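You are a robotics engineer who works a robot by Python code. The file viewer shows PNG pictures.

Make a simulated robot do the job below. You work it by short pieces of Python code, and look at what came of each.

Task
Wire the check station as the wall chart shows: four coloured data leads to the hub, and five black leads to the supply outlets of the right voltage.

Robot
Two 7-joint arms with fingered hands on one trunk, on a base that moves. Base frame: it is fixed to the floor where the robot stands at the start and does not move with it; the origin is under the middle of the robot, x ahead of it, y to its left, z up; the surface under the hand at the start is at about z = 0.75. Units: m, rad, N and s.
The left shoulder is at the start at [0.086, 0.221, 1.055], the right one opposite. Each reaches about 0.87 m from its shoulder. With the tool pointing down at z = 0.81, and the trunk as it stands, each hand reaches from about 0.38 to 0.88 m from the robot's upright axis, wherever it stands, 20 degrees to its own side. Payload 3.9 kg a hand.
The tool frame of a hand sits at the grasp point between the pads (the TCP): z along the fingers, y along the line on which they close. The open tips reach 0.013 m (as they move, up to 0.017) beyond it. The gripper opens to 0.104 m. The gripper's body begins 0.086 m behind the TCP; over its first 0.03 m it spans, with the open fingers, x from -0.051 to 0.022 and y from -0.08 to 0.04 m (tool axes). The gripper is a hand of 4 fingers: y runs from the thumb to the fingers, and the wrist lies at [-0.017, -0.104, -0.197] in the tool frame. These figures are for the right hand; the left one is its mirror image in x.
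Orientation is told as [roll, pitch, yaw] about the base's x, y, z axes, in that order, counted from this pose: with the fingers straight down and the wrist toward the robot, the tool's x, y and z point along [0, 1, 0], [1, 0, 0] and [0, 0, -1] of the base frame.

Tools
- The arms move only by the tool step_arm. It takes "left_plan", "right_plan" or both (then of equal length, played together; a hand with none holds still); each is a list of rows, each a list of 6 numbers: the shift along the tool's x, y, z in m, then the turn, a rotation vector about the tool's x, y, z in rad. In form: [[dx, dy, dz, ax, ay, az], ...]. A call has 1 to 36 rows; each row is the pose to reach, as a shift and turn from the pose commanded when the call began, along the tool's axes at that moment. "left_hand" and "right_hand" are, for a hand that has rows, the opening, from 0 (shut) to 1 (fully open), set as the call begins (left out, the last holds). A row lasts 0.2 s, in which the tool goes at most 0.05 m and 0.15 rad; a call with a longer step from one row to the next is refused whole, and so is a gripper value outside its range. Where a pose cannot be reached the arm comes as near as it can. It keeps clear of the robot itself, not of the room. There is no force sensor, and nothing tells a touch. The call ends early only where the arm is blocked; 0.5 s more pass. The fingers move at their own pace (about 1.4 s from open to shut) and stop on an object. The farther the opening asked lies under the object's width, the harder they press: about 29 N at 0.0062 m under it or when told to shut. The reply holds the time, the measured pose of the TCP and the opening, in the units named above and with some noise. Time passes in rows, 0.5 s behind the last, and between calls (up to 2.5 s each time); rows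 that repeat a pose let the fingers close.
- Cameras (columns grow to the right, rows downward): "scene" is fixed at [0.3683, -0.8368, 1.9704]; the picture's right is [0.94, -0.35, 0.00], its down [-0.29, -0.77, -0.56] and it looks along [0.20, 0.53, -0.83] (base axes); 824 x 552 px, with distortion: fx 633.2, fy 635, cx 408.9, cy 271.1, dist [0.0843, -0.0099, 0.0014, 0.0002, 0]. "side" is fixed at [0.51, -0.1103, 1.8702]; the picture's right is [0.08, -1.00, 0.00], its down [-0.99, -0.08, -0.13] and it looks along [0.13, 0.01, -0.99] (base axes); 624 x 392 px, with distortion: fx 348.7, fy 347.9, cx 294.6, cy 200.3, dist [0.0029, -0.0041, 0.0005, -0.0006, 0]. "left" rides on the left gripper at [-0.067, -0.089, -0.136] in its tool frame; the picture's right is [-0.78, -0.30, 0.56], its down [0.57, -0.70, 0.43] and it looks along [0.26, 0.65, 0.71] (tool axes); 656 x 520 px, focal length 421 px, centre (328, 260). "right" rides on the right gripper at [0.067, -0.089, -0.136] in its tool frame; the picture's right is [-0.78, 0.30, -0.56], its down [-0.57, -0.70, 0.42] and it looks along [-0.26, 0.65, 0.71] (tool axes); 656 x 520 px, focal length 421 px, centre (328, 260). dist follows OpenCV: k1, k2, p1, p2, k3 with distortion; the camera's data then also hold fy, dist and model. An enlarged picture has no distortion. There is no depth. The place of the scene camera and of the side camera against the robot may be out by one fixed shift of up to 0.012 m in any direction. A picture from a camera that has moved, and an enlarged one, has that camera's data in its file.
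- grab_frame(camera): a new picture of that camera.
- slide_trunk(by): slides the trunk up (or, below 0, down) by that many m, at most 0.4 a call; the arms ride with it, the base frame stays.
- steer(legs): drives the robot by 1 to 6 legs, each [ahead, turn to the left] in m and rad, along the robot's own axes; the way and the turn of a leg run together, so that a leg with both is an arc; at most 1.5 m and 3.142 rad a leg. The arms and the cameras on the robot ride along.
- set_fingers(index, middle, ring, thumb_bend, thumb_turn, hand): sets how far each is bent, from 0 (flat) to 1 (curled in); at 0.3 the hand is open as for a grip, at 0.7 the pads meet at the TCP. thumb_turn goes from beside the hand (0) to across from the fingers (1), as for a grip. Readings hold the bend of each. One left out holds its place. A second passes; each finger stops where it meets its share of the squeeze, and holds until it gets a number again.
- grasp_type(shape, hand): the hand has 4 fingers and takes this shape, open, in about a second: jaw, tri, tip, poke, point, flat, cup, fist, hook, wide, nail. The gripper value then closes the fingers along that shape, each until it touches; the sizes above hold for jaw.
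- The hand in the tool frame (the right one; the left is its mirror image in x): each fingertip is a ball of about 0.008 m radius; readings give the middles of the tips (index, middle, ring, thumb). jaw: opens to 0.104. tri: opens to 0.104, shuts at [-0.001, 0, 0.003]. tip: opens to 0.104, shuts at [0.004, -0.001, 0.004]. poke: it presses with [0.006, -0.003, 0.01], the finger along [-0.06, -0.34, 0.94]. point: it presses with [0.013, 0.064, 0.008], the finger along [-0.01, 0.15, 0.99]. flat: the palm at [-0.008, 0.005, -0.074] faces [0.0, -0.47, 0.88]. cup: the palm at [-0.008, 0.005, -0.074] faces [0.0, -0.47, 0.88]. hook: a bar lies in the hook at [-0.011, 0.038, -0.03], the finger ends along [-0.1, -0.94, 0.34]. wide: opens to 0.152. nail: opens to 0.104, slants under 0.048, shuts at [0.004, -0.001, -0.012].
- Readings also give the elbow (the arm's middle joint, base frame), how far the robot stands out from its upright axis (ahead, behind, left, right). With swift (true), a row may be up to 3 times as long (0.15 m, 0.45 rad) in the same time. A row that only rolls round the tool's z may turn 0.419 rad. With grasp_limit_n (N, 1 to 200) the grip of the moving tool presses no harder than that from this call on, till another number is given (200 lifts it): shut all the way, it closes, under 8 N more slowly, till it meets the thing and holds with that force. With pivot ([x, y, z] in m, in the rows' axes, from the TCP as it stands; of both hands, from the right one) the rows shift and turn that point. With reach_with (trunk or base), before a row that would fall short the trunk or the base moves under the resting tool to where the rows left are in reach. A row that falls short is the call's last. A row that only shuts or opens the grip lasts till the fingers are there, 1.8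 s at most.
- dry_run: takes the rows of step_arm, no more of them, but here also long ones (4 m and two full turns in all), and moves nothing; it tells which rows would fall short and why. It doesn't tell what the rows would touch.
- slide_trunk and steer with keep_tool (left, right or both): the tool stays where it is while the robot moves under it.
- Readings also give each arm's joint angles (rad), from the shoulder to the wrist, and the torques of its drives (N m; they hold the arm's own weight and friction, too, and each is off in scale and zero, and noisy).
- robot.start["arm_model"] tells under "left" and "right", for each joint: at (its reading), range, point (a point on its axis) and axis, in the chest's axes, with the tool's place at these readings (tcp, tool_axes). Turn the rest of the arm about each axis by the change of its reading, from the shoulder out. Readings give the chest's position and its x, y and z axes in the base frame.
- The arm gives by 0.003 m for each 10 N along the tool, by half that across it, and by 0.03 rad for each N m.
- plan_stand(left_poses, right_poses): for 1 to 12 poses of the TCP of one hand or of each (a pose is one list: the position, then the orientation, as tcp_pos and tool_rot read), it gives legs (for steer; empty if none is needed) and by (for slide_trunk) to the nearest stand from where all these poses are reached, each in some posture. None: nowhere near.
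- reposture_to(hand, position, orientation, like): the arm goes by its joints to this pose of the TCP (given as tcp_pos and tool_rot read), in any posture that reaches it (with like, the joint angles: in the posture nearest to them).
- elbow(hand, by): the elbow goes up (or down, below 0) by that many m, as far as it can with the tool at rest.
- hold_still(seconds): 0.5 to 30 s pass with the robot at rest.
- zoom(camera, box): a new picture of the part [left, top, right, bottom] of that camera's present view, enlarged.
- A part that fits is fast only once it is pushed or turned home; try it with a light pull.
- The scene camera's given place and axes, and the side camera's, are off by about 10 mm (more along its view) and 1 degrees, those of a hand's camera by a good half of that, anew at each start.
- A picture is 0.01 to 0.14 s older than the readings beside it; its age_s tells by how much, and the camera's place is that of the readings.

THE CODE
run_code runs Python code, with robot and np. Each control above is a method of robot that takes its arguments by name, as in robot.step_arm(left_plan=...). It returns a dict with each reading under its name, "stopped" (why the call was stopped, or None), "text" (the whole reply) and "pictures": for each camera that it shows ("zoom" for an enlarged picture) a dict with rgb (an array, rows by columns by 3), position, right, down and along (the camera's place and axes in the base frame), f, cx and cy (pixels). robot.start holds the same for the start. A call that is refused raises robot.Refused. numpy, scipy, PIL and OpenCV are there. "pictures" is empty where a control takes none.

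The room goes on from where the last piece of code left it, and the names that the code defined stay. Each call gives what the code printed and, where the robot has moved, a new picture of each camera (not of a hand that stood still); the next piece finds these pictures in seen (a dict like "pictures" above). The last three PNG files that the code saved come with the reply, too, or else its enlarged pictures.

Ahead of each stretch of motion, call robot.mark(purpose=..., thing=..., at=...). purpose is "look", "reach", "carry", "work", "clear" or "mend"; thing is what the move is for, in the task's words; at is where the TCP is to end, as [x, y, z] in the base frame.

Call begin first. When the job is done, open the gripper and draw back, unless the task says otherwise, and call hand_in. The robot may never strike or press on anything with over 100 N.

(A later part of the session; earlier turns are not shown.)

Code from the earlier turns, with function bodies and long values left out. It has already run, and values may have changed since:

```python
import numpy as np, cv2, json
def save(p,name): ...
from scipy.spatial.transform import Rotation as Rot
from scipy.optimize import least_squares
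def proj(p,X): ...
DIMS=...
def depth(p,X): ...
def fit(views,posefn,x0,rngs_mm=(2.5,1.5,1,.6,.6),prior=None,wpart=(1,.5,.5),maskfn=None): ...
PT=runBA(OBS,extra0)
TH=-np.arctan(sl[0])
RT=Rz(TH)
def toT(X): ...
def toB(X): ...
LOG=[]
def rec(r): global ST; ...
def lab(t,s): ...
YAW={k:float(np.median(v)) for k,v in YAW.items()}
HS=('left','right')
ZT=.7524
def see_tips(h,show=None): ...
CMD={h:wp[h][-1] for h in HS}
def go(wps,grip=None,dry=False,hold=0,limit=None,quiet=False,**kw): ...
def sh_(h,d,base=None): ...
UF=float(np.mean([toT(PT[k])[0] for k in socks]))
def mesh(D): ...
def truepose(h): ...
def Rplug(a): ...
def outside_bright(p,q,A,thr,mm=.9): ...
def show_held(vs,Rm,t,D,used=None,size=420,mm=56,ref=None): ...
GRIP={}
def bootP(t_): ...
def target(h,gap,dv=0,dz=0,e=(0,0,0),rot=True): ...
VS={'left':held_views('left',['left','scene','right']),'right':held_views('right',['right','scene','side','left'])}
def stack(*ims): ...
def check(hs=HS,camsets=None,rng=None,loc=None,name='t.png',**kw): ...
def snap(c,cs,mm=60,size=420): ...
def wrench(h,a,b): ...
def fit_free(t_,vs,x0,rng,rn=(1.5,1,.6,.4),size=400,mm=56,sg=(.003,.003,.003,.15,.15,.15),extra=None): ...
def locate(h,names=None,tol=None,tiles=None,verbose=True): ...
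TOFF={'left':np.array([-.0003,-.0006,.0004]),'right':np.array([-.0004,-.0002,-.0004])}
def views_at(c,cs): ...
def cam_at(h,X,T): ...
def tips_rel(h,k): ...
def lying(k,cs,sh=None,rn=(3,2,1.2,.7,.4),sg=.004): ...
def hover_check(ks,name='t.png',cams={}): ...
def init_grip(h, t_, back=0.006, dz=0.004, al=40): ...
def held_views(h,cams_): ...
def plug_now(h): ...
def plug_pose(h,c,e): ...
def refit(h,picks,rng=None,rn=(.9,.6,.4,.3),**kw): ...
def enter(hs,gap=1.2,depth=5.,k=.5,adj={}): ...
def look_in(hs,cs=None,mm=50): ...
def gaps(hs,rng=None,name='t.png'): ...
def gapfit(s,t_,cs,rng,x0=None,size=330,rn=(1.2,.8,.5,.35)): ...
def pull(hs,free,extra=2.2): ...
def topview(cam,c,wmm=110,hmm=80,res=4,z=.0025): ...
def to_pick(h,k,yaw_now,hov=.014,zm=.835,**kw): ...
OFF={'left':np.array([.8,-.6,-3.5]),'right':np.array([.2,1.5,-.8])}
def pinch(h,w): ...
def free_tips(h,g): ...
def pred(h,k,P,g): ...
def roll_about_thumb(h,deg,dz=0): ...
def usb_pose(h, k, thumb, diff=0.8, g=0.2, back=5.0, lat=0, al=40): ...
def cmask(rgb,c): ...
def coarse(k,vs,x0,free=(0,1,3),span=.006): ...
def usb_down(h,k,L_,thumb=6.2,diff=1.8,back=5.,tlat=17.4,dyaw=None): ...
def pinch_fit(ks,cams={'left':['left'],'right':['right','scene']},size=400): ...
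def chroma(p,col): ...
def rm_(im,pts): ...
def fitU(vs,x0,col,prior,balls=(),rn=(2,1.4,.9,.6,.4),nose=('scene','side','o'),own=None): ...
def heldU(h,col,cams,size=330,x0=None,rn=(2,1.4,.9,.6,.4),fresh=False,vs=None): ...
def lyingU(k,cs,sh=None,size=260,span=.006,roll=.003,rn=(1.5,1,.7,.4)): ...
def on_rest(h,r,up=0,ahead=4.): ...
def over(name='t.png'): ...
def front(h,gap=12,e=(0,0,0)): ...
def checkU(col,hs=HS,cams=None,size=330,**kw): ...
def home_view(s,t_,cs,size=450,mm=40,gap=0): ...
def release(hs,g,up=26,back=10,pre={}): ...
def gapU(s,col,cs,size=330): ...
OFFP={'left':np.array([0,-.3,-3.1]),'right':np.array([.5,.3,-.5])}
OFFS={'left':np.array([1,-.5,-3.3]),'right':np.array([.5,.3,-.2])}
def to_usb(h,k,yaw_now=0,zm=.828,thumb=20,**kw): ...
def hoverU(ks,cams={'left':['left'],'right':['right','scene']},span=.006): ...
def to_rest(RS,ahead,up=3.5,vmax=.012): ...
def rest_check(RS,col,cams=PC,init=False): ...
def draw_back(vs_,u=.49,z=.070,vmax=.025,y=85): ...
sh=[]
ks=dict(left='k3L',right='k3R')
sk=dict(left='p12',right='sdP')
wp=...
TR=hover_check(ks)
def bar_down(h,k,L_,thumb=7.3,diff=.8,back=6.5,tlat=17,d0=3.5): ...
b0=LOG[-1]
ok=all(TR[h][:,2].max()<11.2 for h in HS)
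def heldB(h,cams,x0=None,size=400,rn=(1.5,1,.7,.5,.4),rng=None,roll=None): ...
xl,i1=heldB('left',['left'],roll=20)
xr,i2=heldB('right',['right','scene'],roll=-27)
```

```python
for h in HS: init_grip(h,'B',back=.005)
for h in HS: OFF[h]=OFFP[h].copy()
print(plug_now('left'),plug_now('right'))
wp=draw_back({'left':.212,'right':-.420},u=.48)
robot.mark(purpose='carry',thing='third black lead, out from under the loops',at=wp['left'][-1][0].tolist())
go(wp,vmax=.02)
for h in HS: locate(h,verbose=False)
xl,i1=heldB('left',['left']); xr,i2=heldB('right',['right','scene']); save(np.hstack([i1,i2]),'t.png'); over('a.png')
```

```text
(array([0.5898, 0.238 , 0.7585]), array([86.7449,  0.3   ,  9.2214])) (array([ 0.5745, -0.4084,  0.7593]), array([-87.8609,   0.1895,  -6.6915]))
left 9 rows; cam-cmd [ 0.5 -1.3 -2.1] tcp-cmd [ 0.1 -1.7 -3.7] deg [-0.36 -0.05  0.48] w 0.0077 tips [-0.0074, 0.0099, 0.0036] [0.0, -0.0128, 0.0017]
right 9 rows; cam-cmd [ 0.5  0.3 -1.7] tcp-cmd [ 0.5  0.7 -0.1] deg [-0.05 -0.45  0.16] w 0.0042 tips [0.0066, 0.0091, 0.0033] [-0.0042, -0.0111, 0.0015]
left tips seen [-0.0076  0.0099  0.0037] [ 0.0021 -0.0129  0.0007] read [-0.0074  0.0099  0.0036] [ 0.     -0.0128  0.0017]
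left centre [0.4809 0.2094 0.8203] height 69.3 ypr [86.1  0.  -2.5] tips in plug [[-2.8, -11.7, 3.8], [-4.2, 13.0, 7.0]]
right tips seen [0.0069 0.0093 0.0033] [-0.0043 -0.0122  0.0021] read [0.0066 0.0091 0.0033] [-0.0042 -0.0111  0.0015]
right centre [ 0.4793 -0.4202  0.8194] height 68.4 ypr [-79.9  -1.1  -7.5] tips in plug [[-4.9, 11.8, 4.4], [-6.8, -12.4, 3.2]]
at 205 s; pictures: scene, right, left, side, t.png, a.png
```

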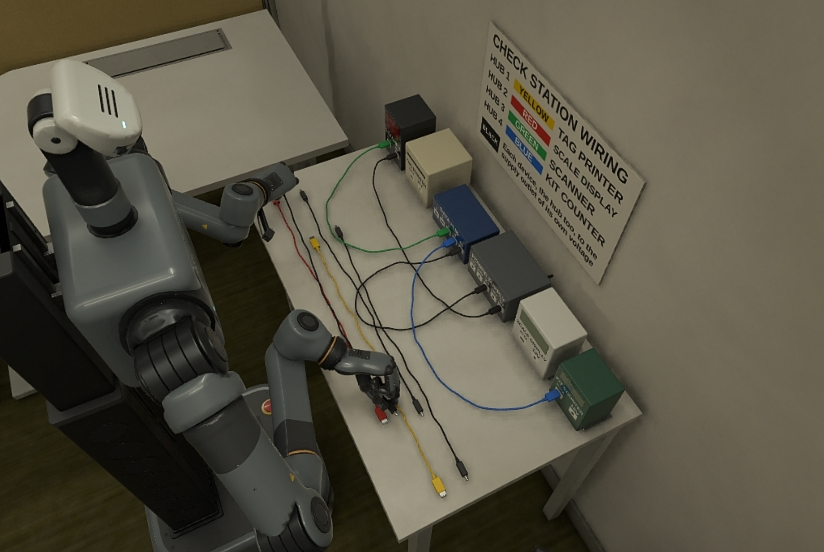

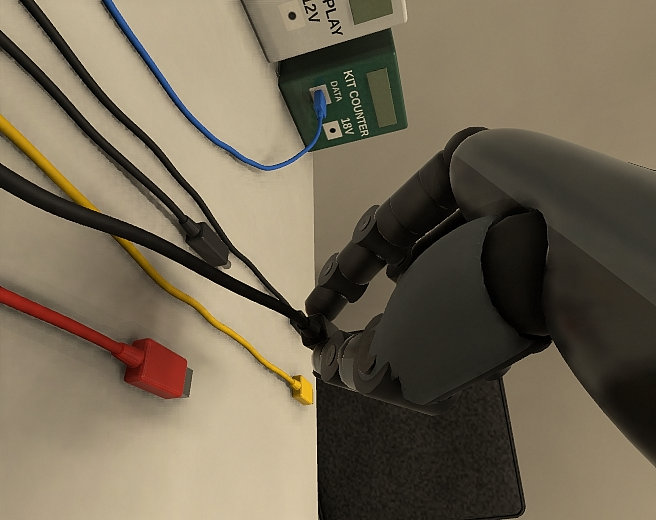

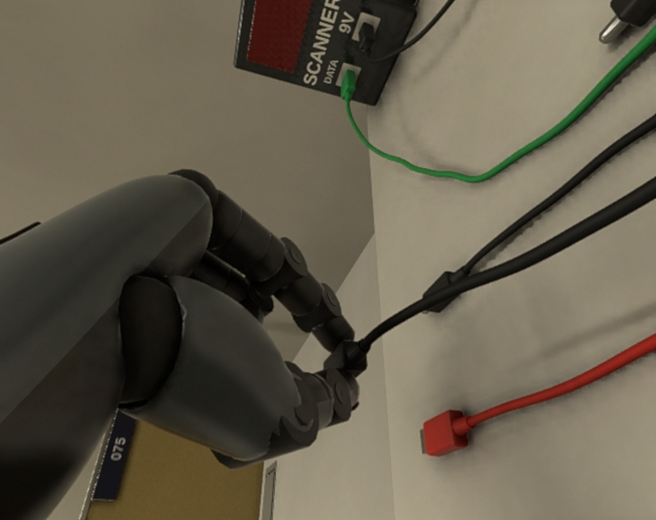

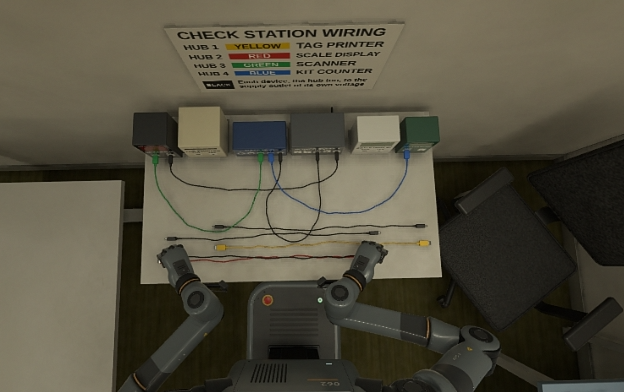

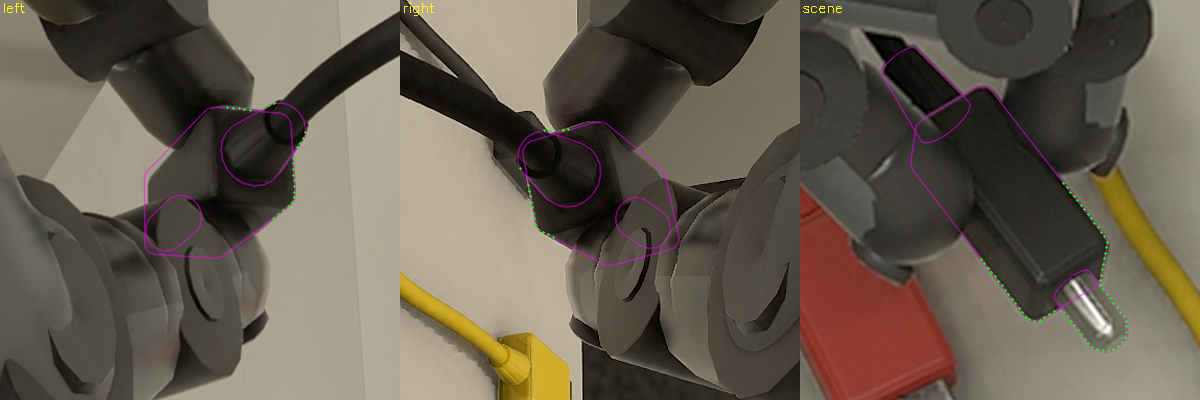

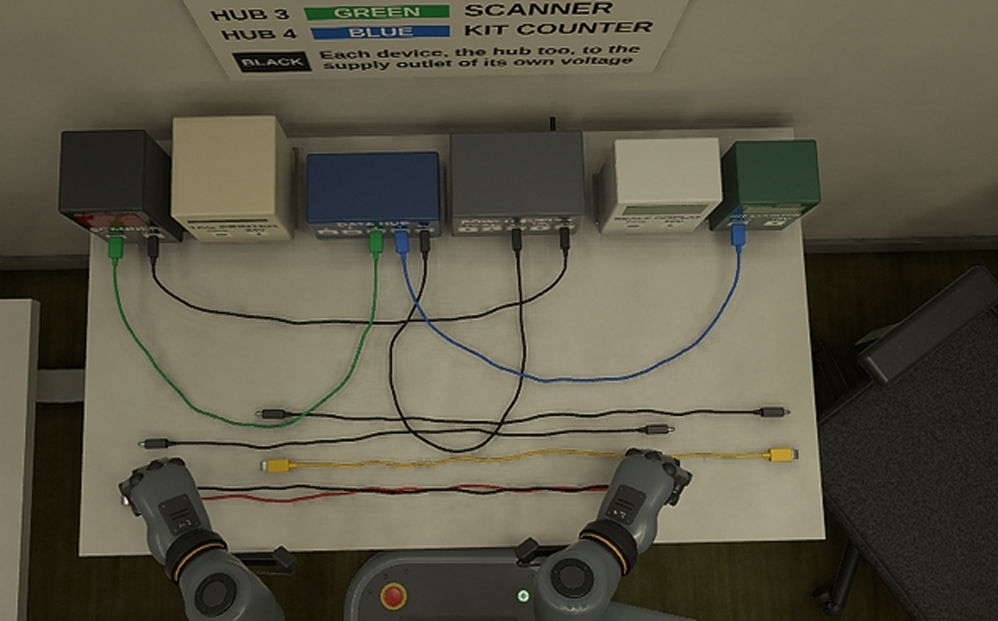

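```python
for h in HS: OFF[h]=OFFS[h].copy()
rl=plug_now('left')[1][2]*.5; rr=plug_now('right')[1][2]*.5
wp={'left':[plug_pose('left',[.60,.165,ZT+.082],[80,0,rl]),plug_pose('left',[.69,0.0,ZT+.078],[52,0,rl]),plug_pose('left',[.742,-.165,ZT+.058],[10,0,rl]),front('left',10,(0,0,rl))],
    'right':[plug_pose('right',[.60,-.445,ZT+.082],[-72,0,rr]),plug_pose('right',[.71,-.447,ZT+.064],[-32,0,rr]),plug_pose('right',[.755,-.443,ZT+.047],[-5,0,rr]),front('right',10,(0,0,rr))]}
robot.mark(purpose='carry',thing='black lead to the 12 V outlet and the scale display',at=wp['left'][-1][0].tolist())
go(wp,vmax=.035)
out=check(HS,rn=())
```

```text
left 19 rows; cam-cmd [-0.2 -0.3 -1.3] tcp-cmd [ 1.1 -0.5 -2.5] deg [-0.19  0.04  0.14] w 0.0068 tips [-0.0074, 0.0099, 0.0036] [0.0004, -0.0122, 0.0019]
right 19 rows; cam-cmd [-0.   0.2  1.4] tcp-cmd [-0.4  0.4 -0.7] deg [-0.12 -0.45 -0.2 ] w 0.0032 tips [0.0082, 0.0097, 0.0053] [-0.0026, -0.011, 0.0028]
left located hP:24/0.09 p12:11/0.05 p5:22/0.04 p18:66/0.06 p9:36/0.06 sdD:24/0.02 sdP:20/0.10 shift [0.37 0.86 0.25] mrad [-0.8 -0.7 -0.2]
right located p12:55/0.08 p24:39/0.04 p5:35/0.07 p18:46/0.02 p9:36/0.13 sdD:8/0.18 shift [-0.01  1.15 -1.29] mrad [-0.6 -0.3 -0.3]
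left nose-socket mm [-10.6    1.29   2.16] yaw,pitch(down+),roll [ 0.2  0.  -1.5] pinch in plug [-3.7  0.5  4. ] axis [-4.1  3.2]
right nose-socket mm [-10.27   0.83   0.3 ] yaw,pitch(down+),roll [-0.2 -0.4 -3.9] pinch in plug [-5.7  0.9  2.7] axis [6.7 0.1]
at 209 s; pictures: scene, right, left, side, t.png
```

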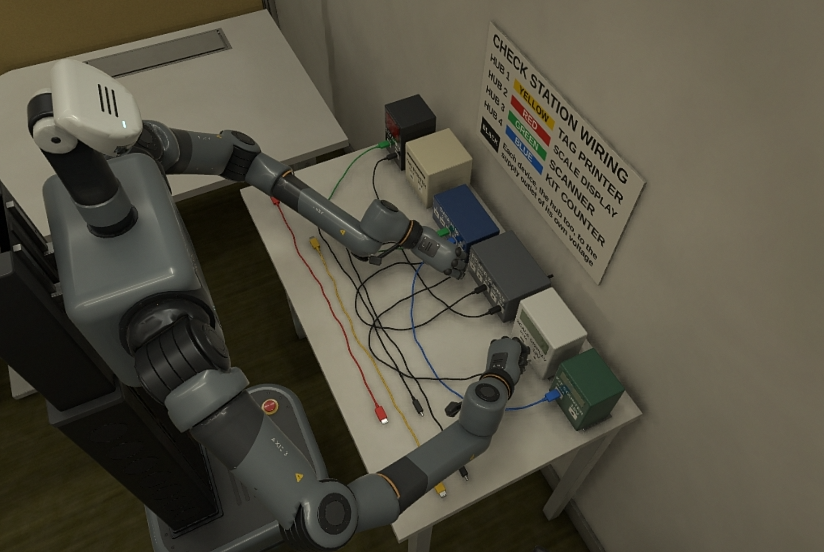

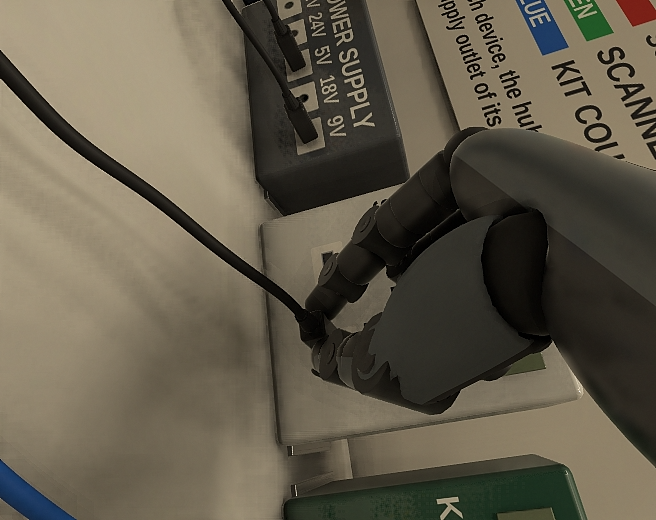

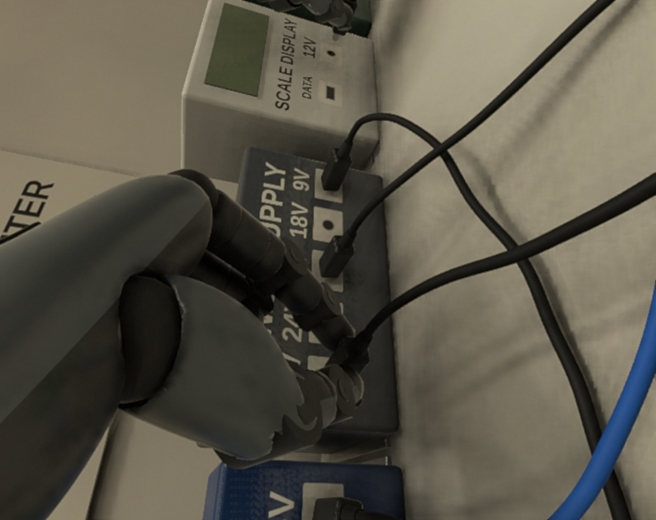

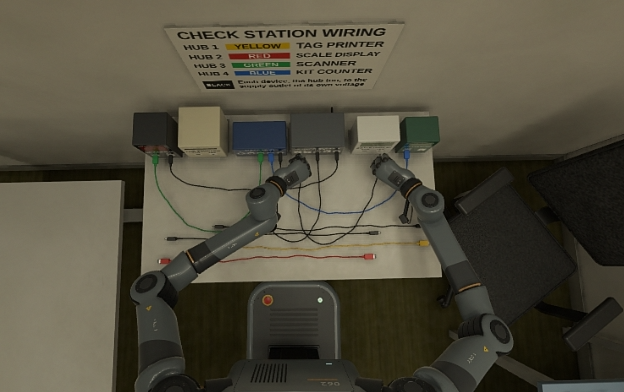

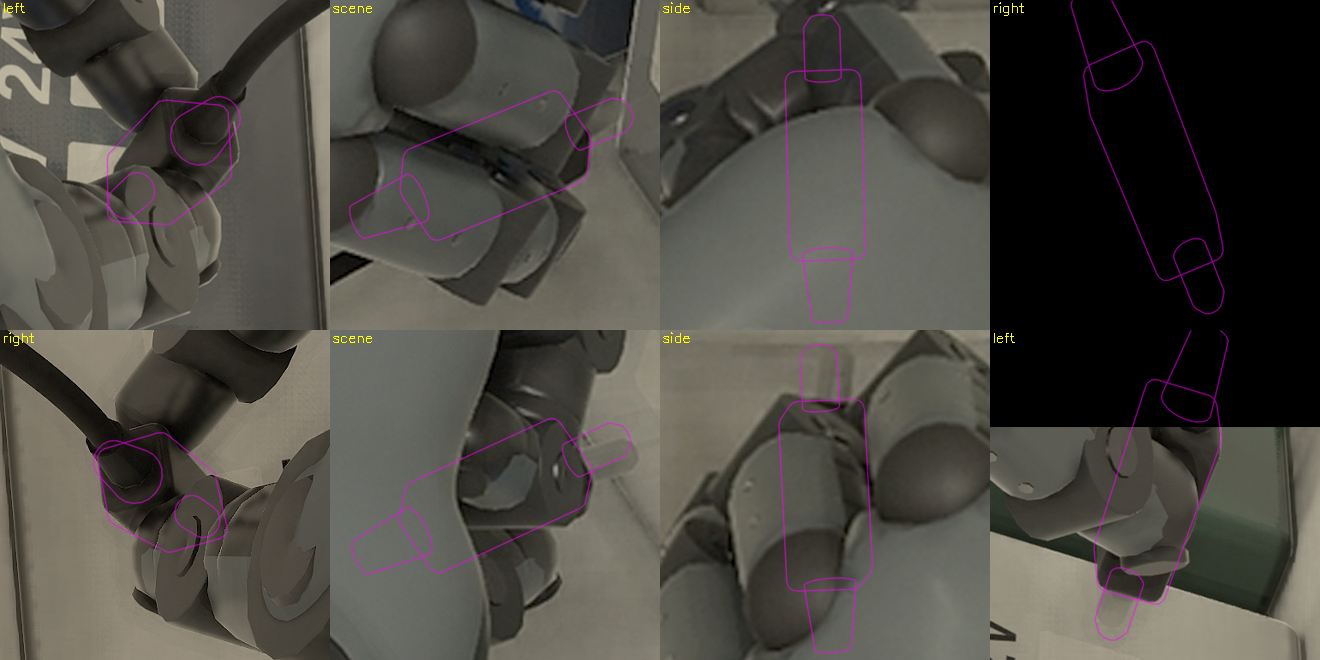

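```python
def tiles(h,cams,size=600,mm=40,ahead=0,gain=1.0):
    X,T=truepose(h); c=X+T@GRIP[h][1]; Rm=T@GRIP[h][0]; out=[]; vs=[]
    for cam in cams:
        cc=c+Rm@[(-.008 if cam==h else .014),0,0]; p=views_at(cc,[cam])[0]; q=proj(p,cc)[0]; sc=p['f']/depth(p,cc)[0]/1000; k=size/(mm*sc); M=np.array([[k,0,size/2-k*q[0]],[0,k,size/2-k*q[1]]]); p['_Mp']=M
        im=cv2.warpAffine(p['rgb'],M,(size,size),flags=cv2.INTER_CUBIC).astype(np.float32); hi=np.percentile(im,97); im=(np.clip(im/hi,0,1)**.6*255).astype(np.uint8)
        for g in range(100,size,100): cv2.line(im,(g,0),(g,6),(255,255,0)); cv2.line(im,(0,g),(6,g),(255,255,0))
        out.append(lab(im,cam)); vs.append(p)
    VS[h]=vs; return np.hstack(out)
save(stack(tiles('left',['left','scene','side'],size=500),tiles('right',['right','scene','side','left'],size=500)[:,:1500]),'t.png')
```

```text
at 209 s; pictures: t.png
```

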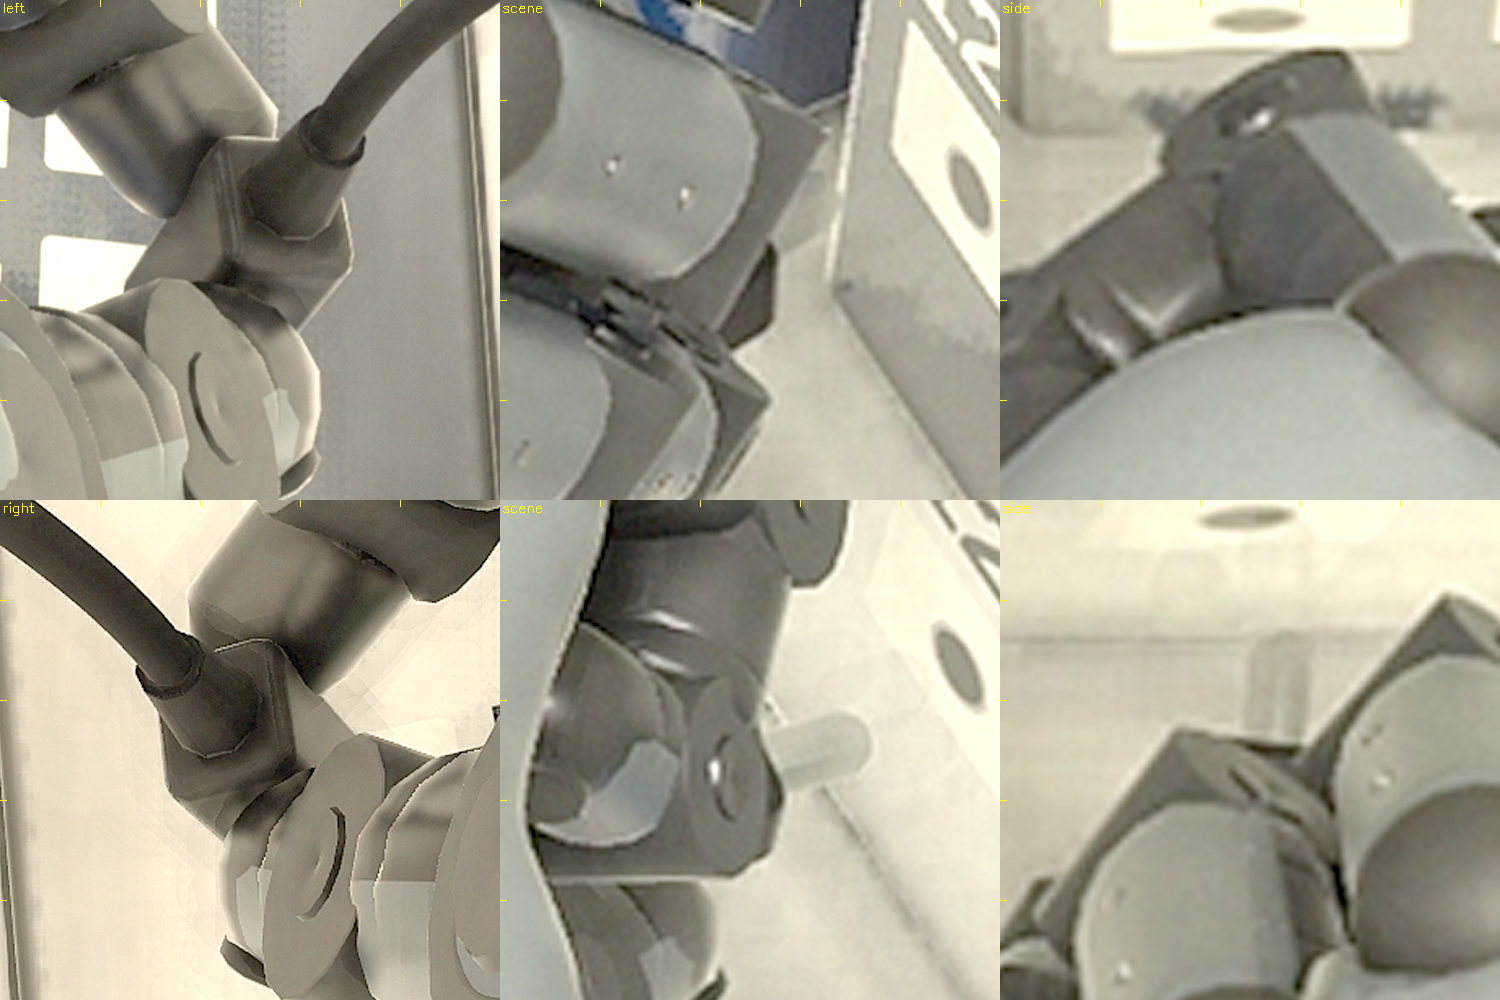

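```python
def fitB(h,picks,rngs,rn=(.7,.5,.35),size=420,back=None):
    # picks: (cam,name,(x,y)) in the tiles() picture; corner names like 'rti' = rear/front, top/bottom, index/thumb side
    D=DIMS['B']; vs=VS[h]; cs=[p['_cam'] for p in vs]; X,T=truepose(h); tp=(np.array(ST[h+'_fingertips'])[[0,3]]+TOFF[h])@T.T+X; mid=tp.mean(0); si=1 if h=='right' else -1
    ax=(tp[0]-tp[1])*si; ax/=np.linalg.norm(ax)
    x0=np.hstack([X+T@GRIP[h][1],Rot.from_matrix(RT.T@T@GRIP[h][0]).as_euler('ZYX')]); Pm=np.vstack(mesh(D)); used={}
    def P(n):
        if n=='boot': return bootP('B')
        if n=='nose': return [D['L']/2+D['nl']-.0026,0,0]
        return [{'r':-1,'f':1}[n[0]]*(D['L']/2-.0005),{'i':1,'t':-1}[n[2]]*si*(D['W']/2-.0005),{'t':1,'b':-1}[n[1]]*(D['H']/2-.0005)]
    def prior(x):
        Rm=Rplug(x[3:]); l=Rm.T@(mid-x[:3]); b=Rm.T@ax
        r=[(l[0]+(back or .005))/.003,l[1]/.001,(l[2]-.004)/.002,b[0]/.08,b[2]/.1,x[4]/.15]
        for c,n,uv in picks:
            p=vs[cs.index(c)]; M=p['_Mp']; q=(np.array(uv)-M[:,2])/M[0,0]; W=x[:3]+Rm@np.array(P(n)); d=(proj(p,W)[0]-q)*depth(p,W)[0]/p['f']/(.0003 if n in('boot','nose') else .0005)
            r+=list(np.repeat(d,3))
        return np.array(r)*.2
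    balls=list(tp)+[t-T[:,2]*d for t in tp for d in (.008,.016,.022)]
    x=least_squares(prior,x0,x_scale=[.001]*3+[.03]*3).x
    def mask(vi,q,A):
        p=vs[vi]; lo,hi,th=rngs.get(p['_cam'],(0,0,0)); s=A['s'][:,None]; L=(Pm[A['a']]*(1-s)+Pm[A['b']]*s); m=(L[:,0]*1000>=lo)&(L[:,0]*1000<=hi)&(hi>lo); Wp=L@Rplug(x[3:]).T+x[:3]; o=p['position']
        if th: m&=outside_bright(p,q,A,th)
        m&=~((A['pi']==1)&(Wp@RT[:,0]>UF-.001))
        for B in balls:
            d=Wp-o; Ln=np.linalg.norm(d,axis=1); d/=Ln[:,None]; tb=np.minimum((B-o)@d.T,Ln); m&=np.linalg.norm(o+d*tb[:,None]-B,axis=1)>.009
        used[vi]=q[m]; return m
    if rn: x,e=fit(vs,lambda x,vi:(Rplug(x[3:]),x[:3],D),x,rngs_mm=rn,prior=prior,wpart=(1,.8,1),maskfn=mask)
    Rm=Rplug(x[3:]); GRIP[h]=(T.T@Rm,T.T@(x[:3]-X),'B'); tip=toT(x[:3]+Rm@[D['L']/2+D['nl'],0,0])
    print(h,'nose-socket',np.round((tip-toT(PT[sk[h]]))*1000,2),'ypr',np.round(np.degrees(x[3:]),1),'tips in plug',np.round((tp-x[:3])@Rm*1000,1).tolist(),[len(u) for u in used.values()])
    return x,show_held(vs,Rm,x[:3],D,used,size=size,mm=40)
xl,i1=fitB('left',[('left','boot',(334,132)),('left','rti',(222,140)),('left','rbt',(351,263)),('left','rtt',(238,262)),('left','fti',(128,284)),('scene','fbi',(272,324))],{'left':(-30,14,0),'scene':(11,14,60)})
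xr,i2=fitB('right',[('right','boot',(170,165)),('right','rti',(270,143)),('right','rbt',(168,292)),('scene','nose',(343,243)),('side','nose',(278,166))],{'right':(-30,6,0),'scene':(16,30,0),'side':(15,21,0),'left':(13,30,0)})
save(stack(i1,i2[:,:1680]),'t.png')
```

```text
left nose-socket [-10.28   4.66   0.98] ypr [ 9.6 -0.1  0.2] tips in plug [[-5.2, -9.9, 4.9], [-3.0, 13.4, 5.5]] [41, 9, 0]
right nose-socket [-10.35  -2.29   0.24] ypr [-8.2 -1.2 -5.3] tips in plug [[-6.2, 11.6, 3.5], [-5.7, -11.9, 2.8]] [27, 26, 11, 25]
at 209 s; pictures: t.png
```

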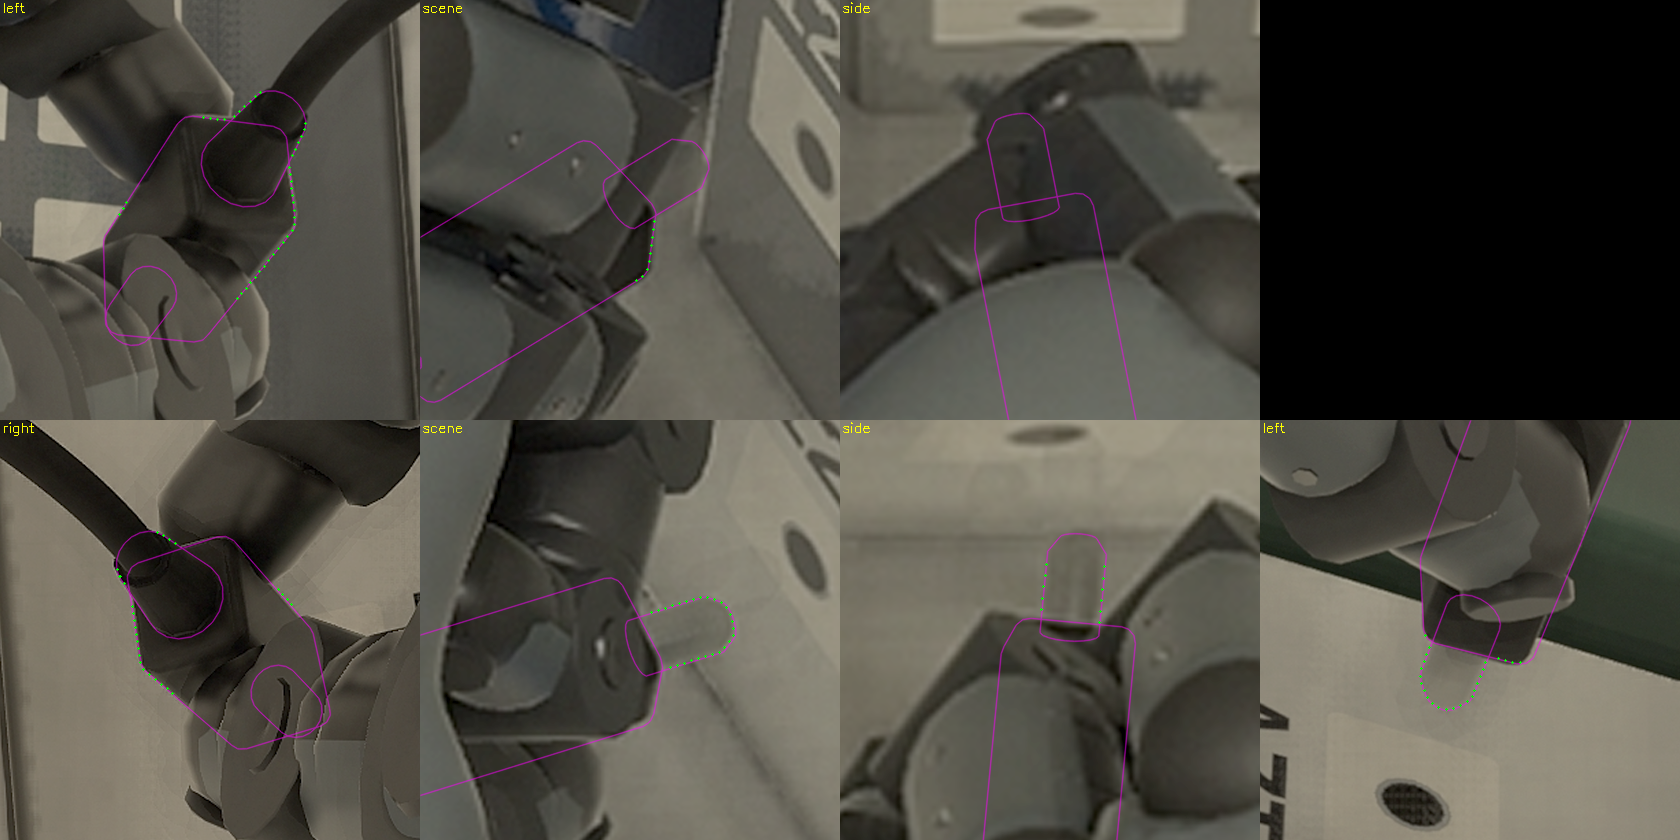

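```python
wp={}
for h in HS:
    e=plug_now(h)[1]; wp[h]=[target(h,2.8,e=(e[0]*.3,e[1]*.3,e[2]))]
robot.mark(purpose='carry',thing='black plugs into the 12 V outlet and the scale display',at=wp['left'][-1][0].tolist())
go(wp,vmax=.006,nmin=3)
BC={'left':['left','scene','right'],'right':['right','scene','left']}
def tilesB(hs=HS,size=500):
    for h in HS: locate(h,verbose=False)
    return stack(*[tiles(h,BC[h],size=size) for h in hs])
save(tilesB(),'t.png')
```

```text
left 3 rows; cam-cmd [ 0.9  1.6 -3. ] tcp-cmd [ 1.2  0.4 -3.9] deg [-0.09  0.09  0.33] w 0.0078 tips [-0.0074, 0.0099, 0.0036] [-0.0008, -0.0125, 0.0029]
right 3 rows; cam-cmd [-1.6  0.9 -0.1] tcp-cmd [0.3 0.9 0.8] deg [-0.21 -0.28 -0.06] w 0.0037 tips [0.0086, 0.0095, 0.0051] [-0.0043, -0.0099, 0.0017]
at 211 s; pictures: scene, right, left, side, t.png
```

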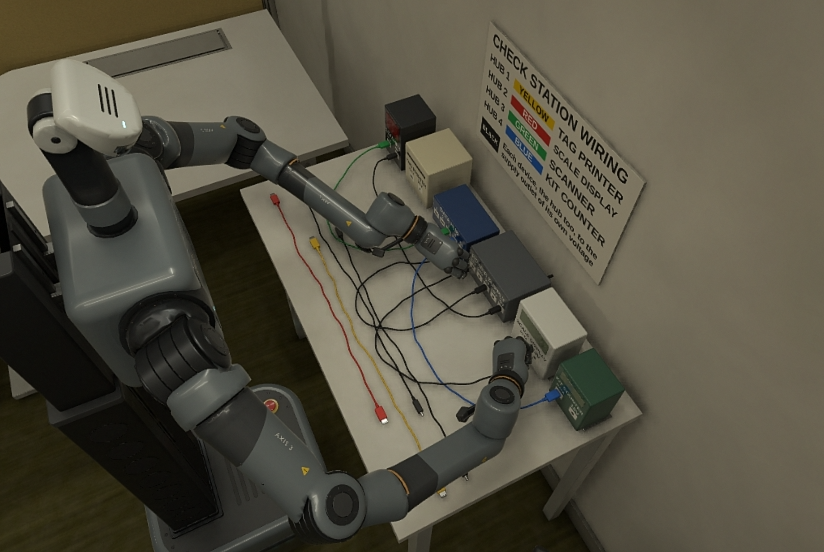

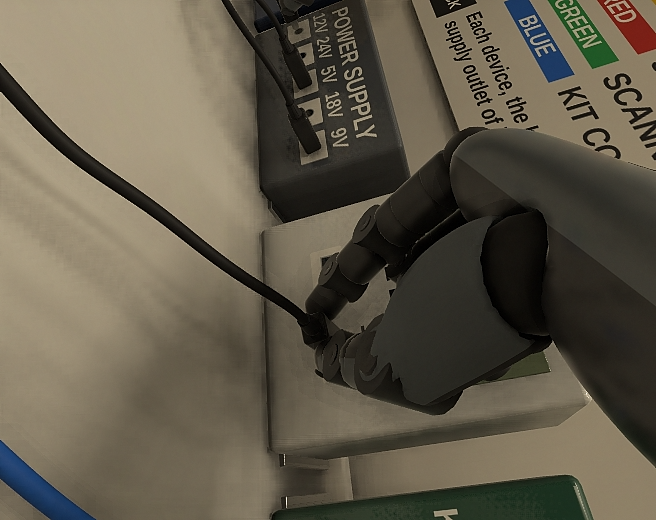

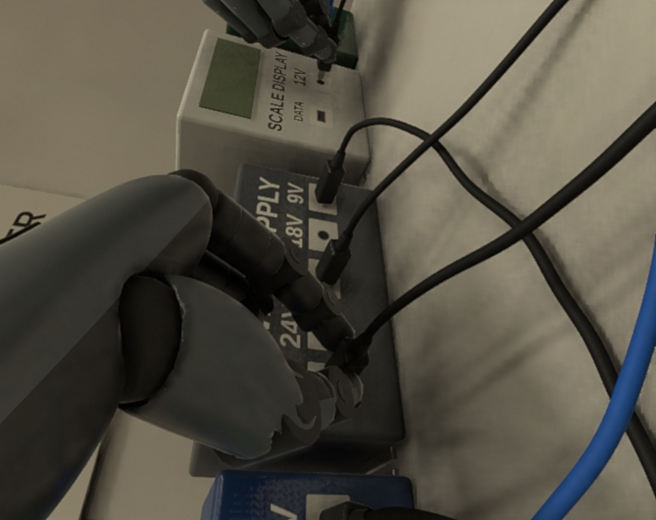

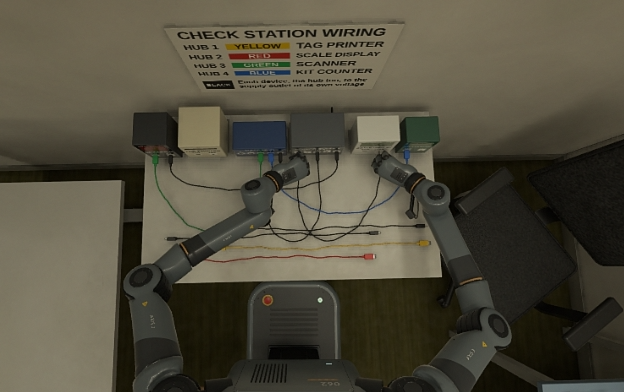

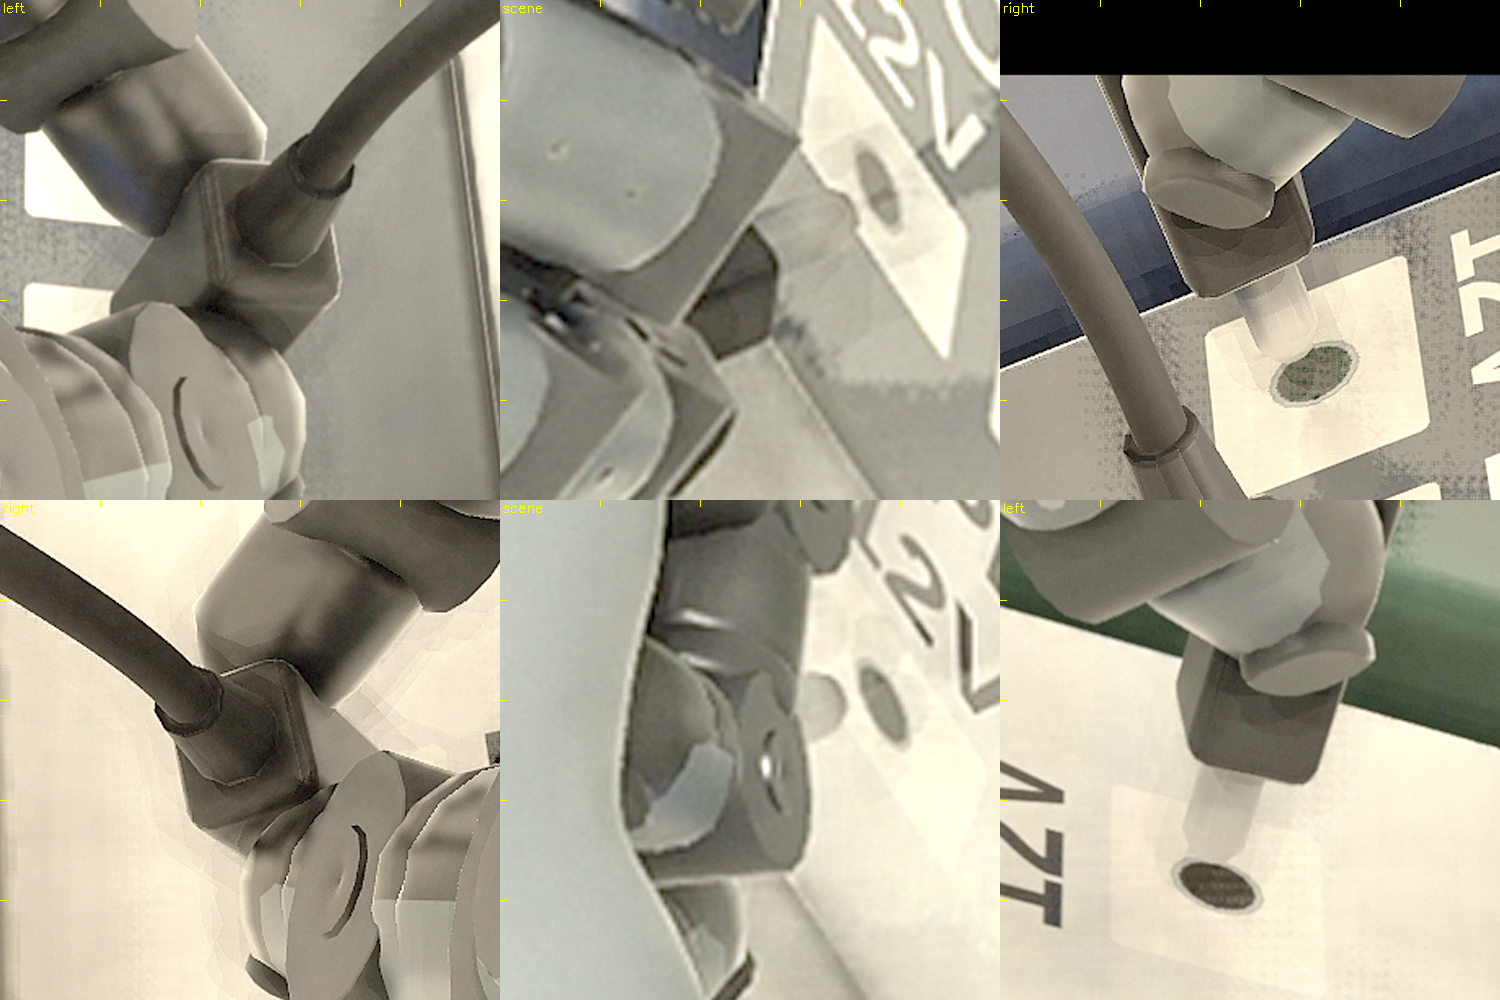

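```python
xl,i1=fitB('left',[('left','boot',(321,162)),('left','rti',(210,163)),('left','rbt',(338,292)),('scene','nose',(326,218)),('right','nose',(286,330)),('right','fbi',(202,293))],{'left':(-30,14,0),'scene':(11,14,60),'right':(11,30,0)})
xr,i2=fitB('right',[('right','boot',(188,203)),('right','rti',(283,163)),('right','rbt',(192,320)),('scene','nose',(314,206)),('left','nose',(216,332)),('left','fbi',(311,279))],{'right':(-30,6,0),'scene':(19,30,0),'left':(10,30,0)})
save(stack(i1,i2),'t.png')
```

```text
left nose-socket [-3.51 -1.53 -0.37] ypr [-0.7  0.2 -1.4] tips in plug [[-3.9, -10.3, 4.2], [-3.5, 13.1, 3.9]] [33, 0, 43]
right nose-socket [-3.67  1.95  1.76] ypr [ 2.4  0.  -2.1] tips in plug [[-5.2, 12.7, 1.6], [-5.2, -10.6, 4.5]] [28, 17, 47]
at 211 s; pictures: t.png
```

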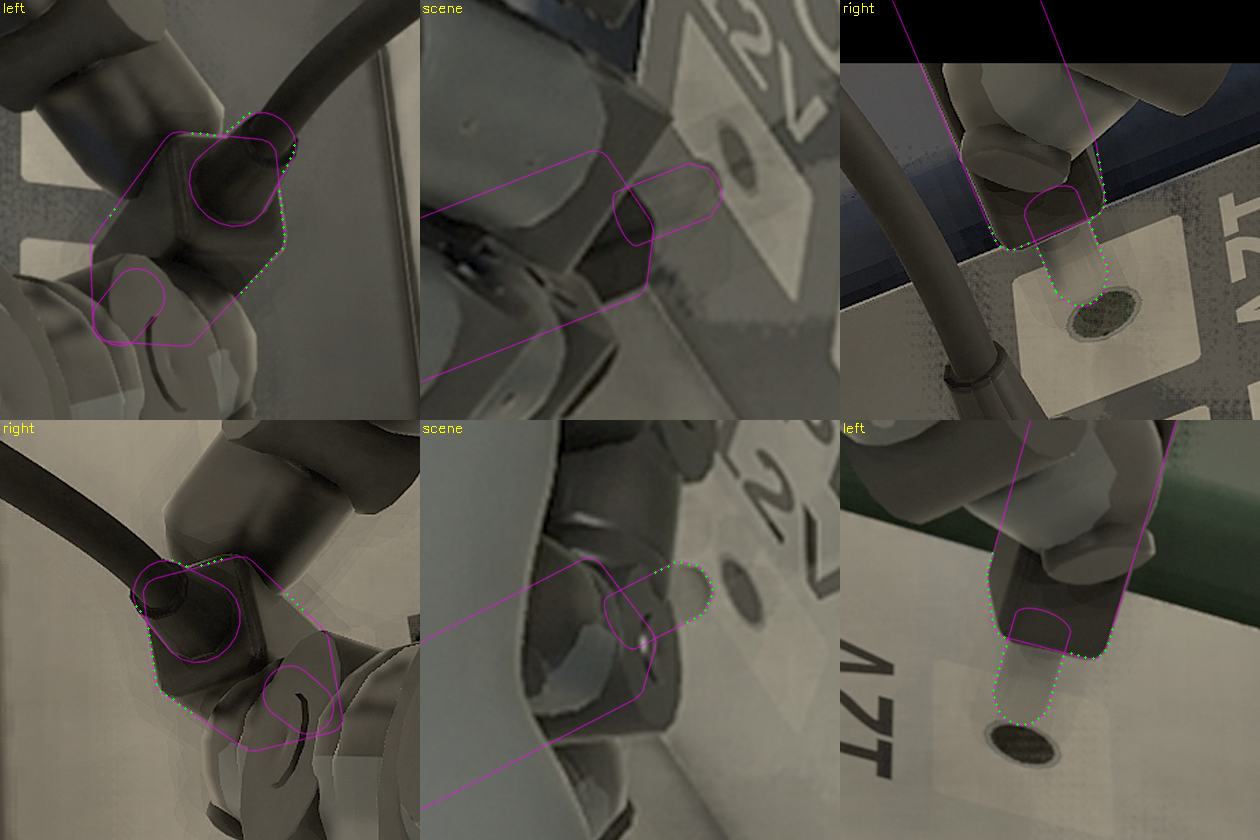

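```python
b0=LOG[-1]
wp=enter(HS,gap=1.5,depth=5,k=.3,adj={'left':(0,0),'right':(0,-.2)})
robot.mark(purpose='work',thing='push the black plugs into the 12 V outlet and the scale display',at=wp['left'][-1][0].tolist())
go(wp,vmax=.0025)
def edgeB(hs=HS,own=(-30,14,0),size=400,rn=(1.5,1,.7,.5,.35)):
    for h in HS: locate(h,verbose=False)
    ims=[]
    for h in hs:
        o='left' if h=='right' else 'right'; tiles(h,BC[h]); x,im=fitB(h,[],{h:own,o:(10,30,0),'scene':(17,30,0)},rn=rn,size=size); ims.append(im); print('   F',np.round(wrench(h,b0,LOG[-1])[0],1))
    save(stack(*ims),'t.png')
edgeB()
```

```text
left 4 rows; cam-cmd [-1.1  0.2 -2.7] tcp-cmd [-2.3 -0.4 -2.5] deg [-0.11  0.05  0.13] w 0.0078 tips [-0.0074, 0.0099, 0.0036] [0.0003, -0.0119, 0.0019]
right 4 rows; cam-cmd [-3.7  0.   1.1] tcp-cmd [-2.8  0.2  1.2] deg [-0.29 -0.2   0.15] w 0.0035 tips [0.0069, 0.0094, 0.0036] [-0.005, -0.0103, 0.0021]
left nose-socket [ 1.15 -0.23  0.01] ypr [-1.1  2.2 -1.7] tips in plug [[-3.8, -11.1, 3.3], [-3.4, 12.0, 4.8]] [32, 6, 28]
   F [ 5.1 -2.  -1.9]
right nose-socket [ 2.27 -0.45 -0.15] ypr [ 2.  -0.6 -2.8] tips in plug [[-6.2, 11.2, 4.4], [-5.9, -11.9, 4.9]] [31, 11, 34]
   F [ 6.3  2.1 -2.4]
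at 212 s; pictures: scene, right, left, side, t.png
```

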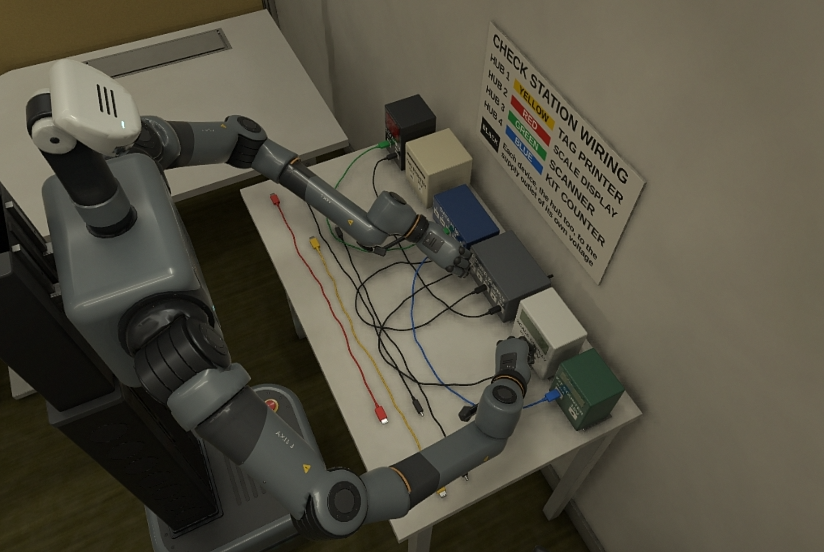

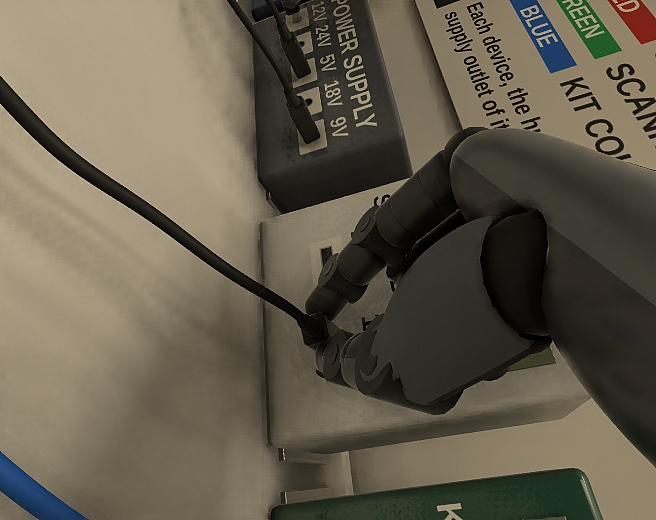

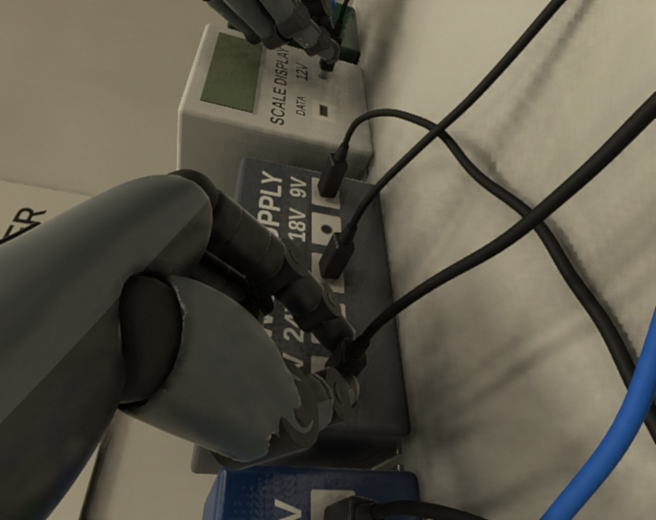

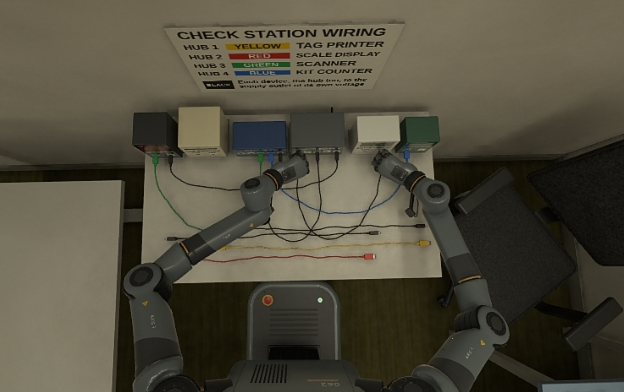

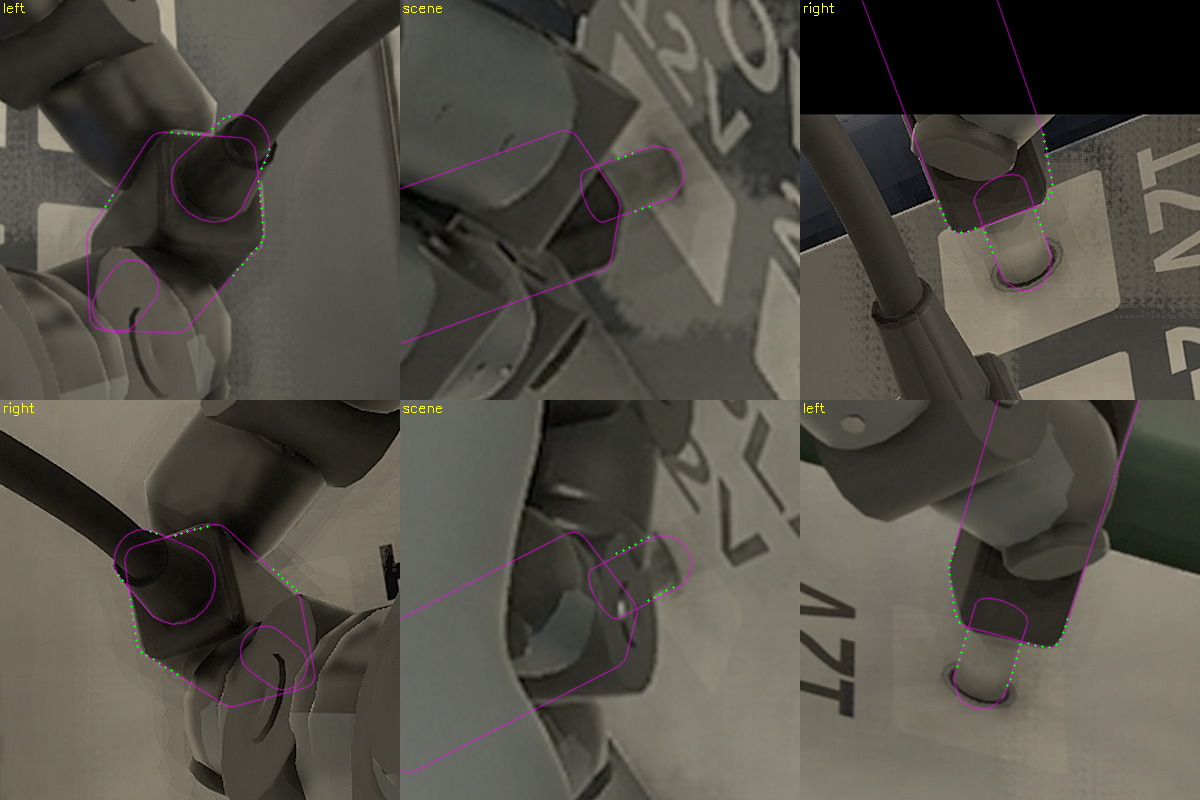

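```python
go({'right':[sh_('right',[3.5,.4,-.6]),sh_('right',[12,1,-1.8])],'left':[sh_('left',[.5,0,-.4]),sh_('left',[1.2,0,-1.2])]},vmax=.004,hold=1)
edgeB(rn=(2,1.5,1,.7,.5,.35))
```

```text
right 4 rows; cam-cmd [-7.5  2.4  1.8] tcp-cmd [-7.5  1.7  1.9] deg [-0.23 -0.17  0.03] w 0.0034 tips [0.0072, 0.0017, 0.0017] [-0.0107, -0.0099, 0.0007]
left 4 rows; cam-cmd [-3.2  0.7  0.2] tcp-cmd [-1.6  1.7 -1.7] deg [-0.1  -0.08  0.07] w 0.0067 tips [-0.0084, 0.0089, 0.0042] [0.0009, -0.0114, 0.0027]
left nose-socket [2.2  0.15 0.09] ypr [-3.8  3.4  6.2] tips in plug [[-4.6, -10.9, 2.9], [-3.7, 11.5, 2.5]] [29, 5, 22]
   F [ 3.8 -2.1 -1. ]
right nose-socket [ 2.26 12.69  0.5 ] ypr [ 35.3   1.9 -12.4] tips in plug [[-2.1, 9.2, 2.1], [-6.1, -11.6, 4.5]] [28, 0, 22]
   F [19.9  3.6 -4.9]
at 213 s; pictures: scene, right, side, t.png
```

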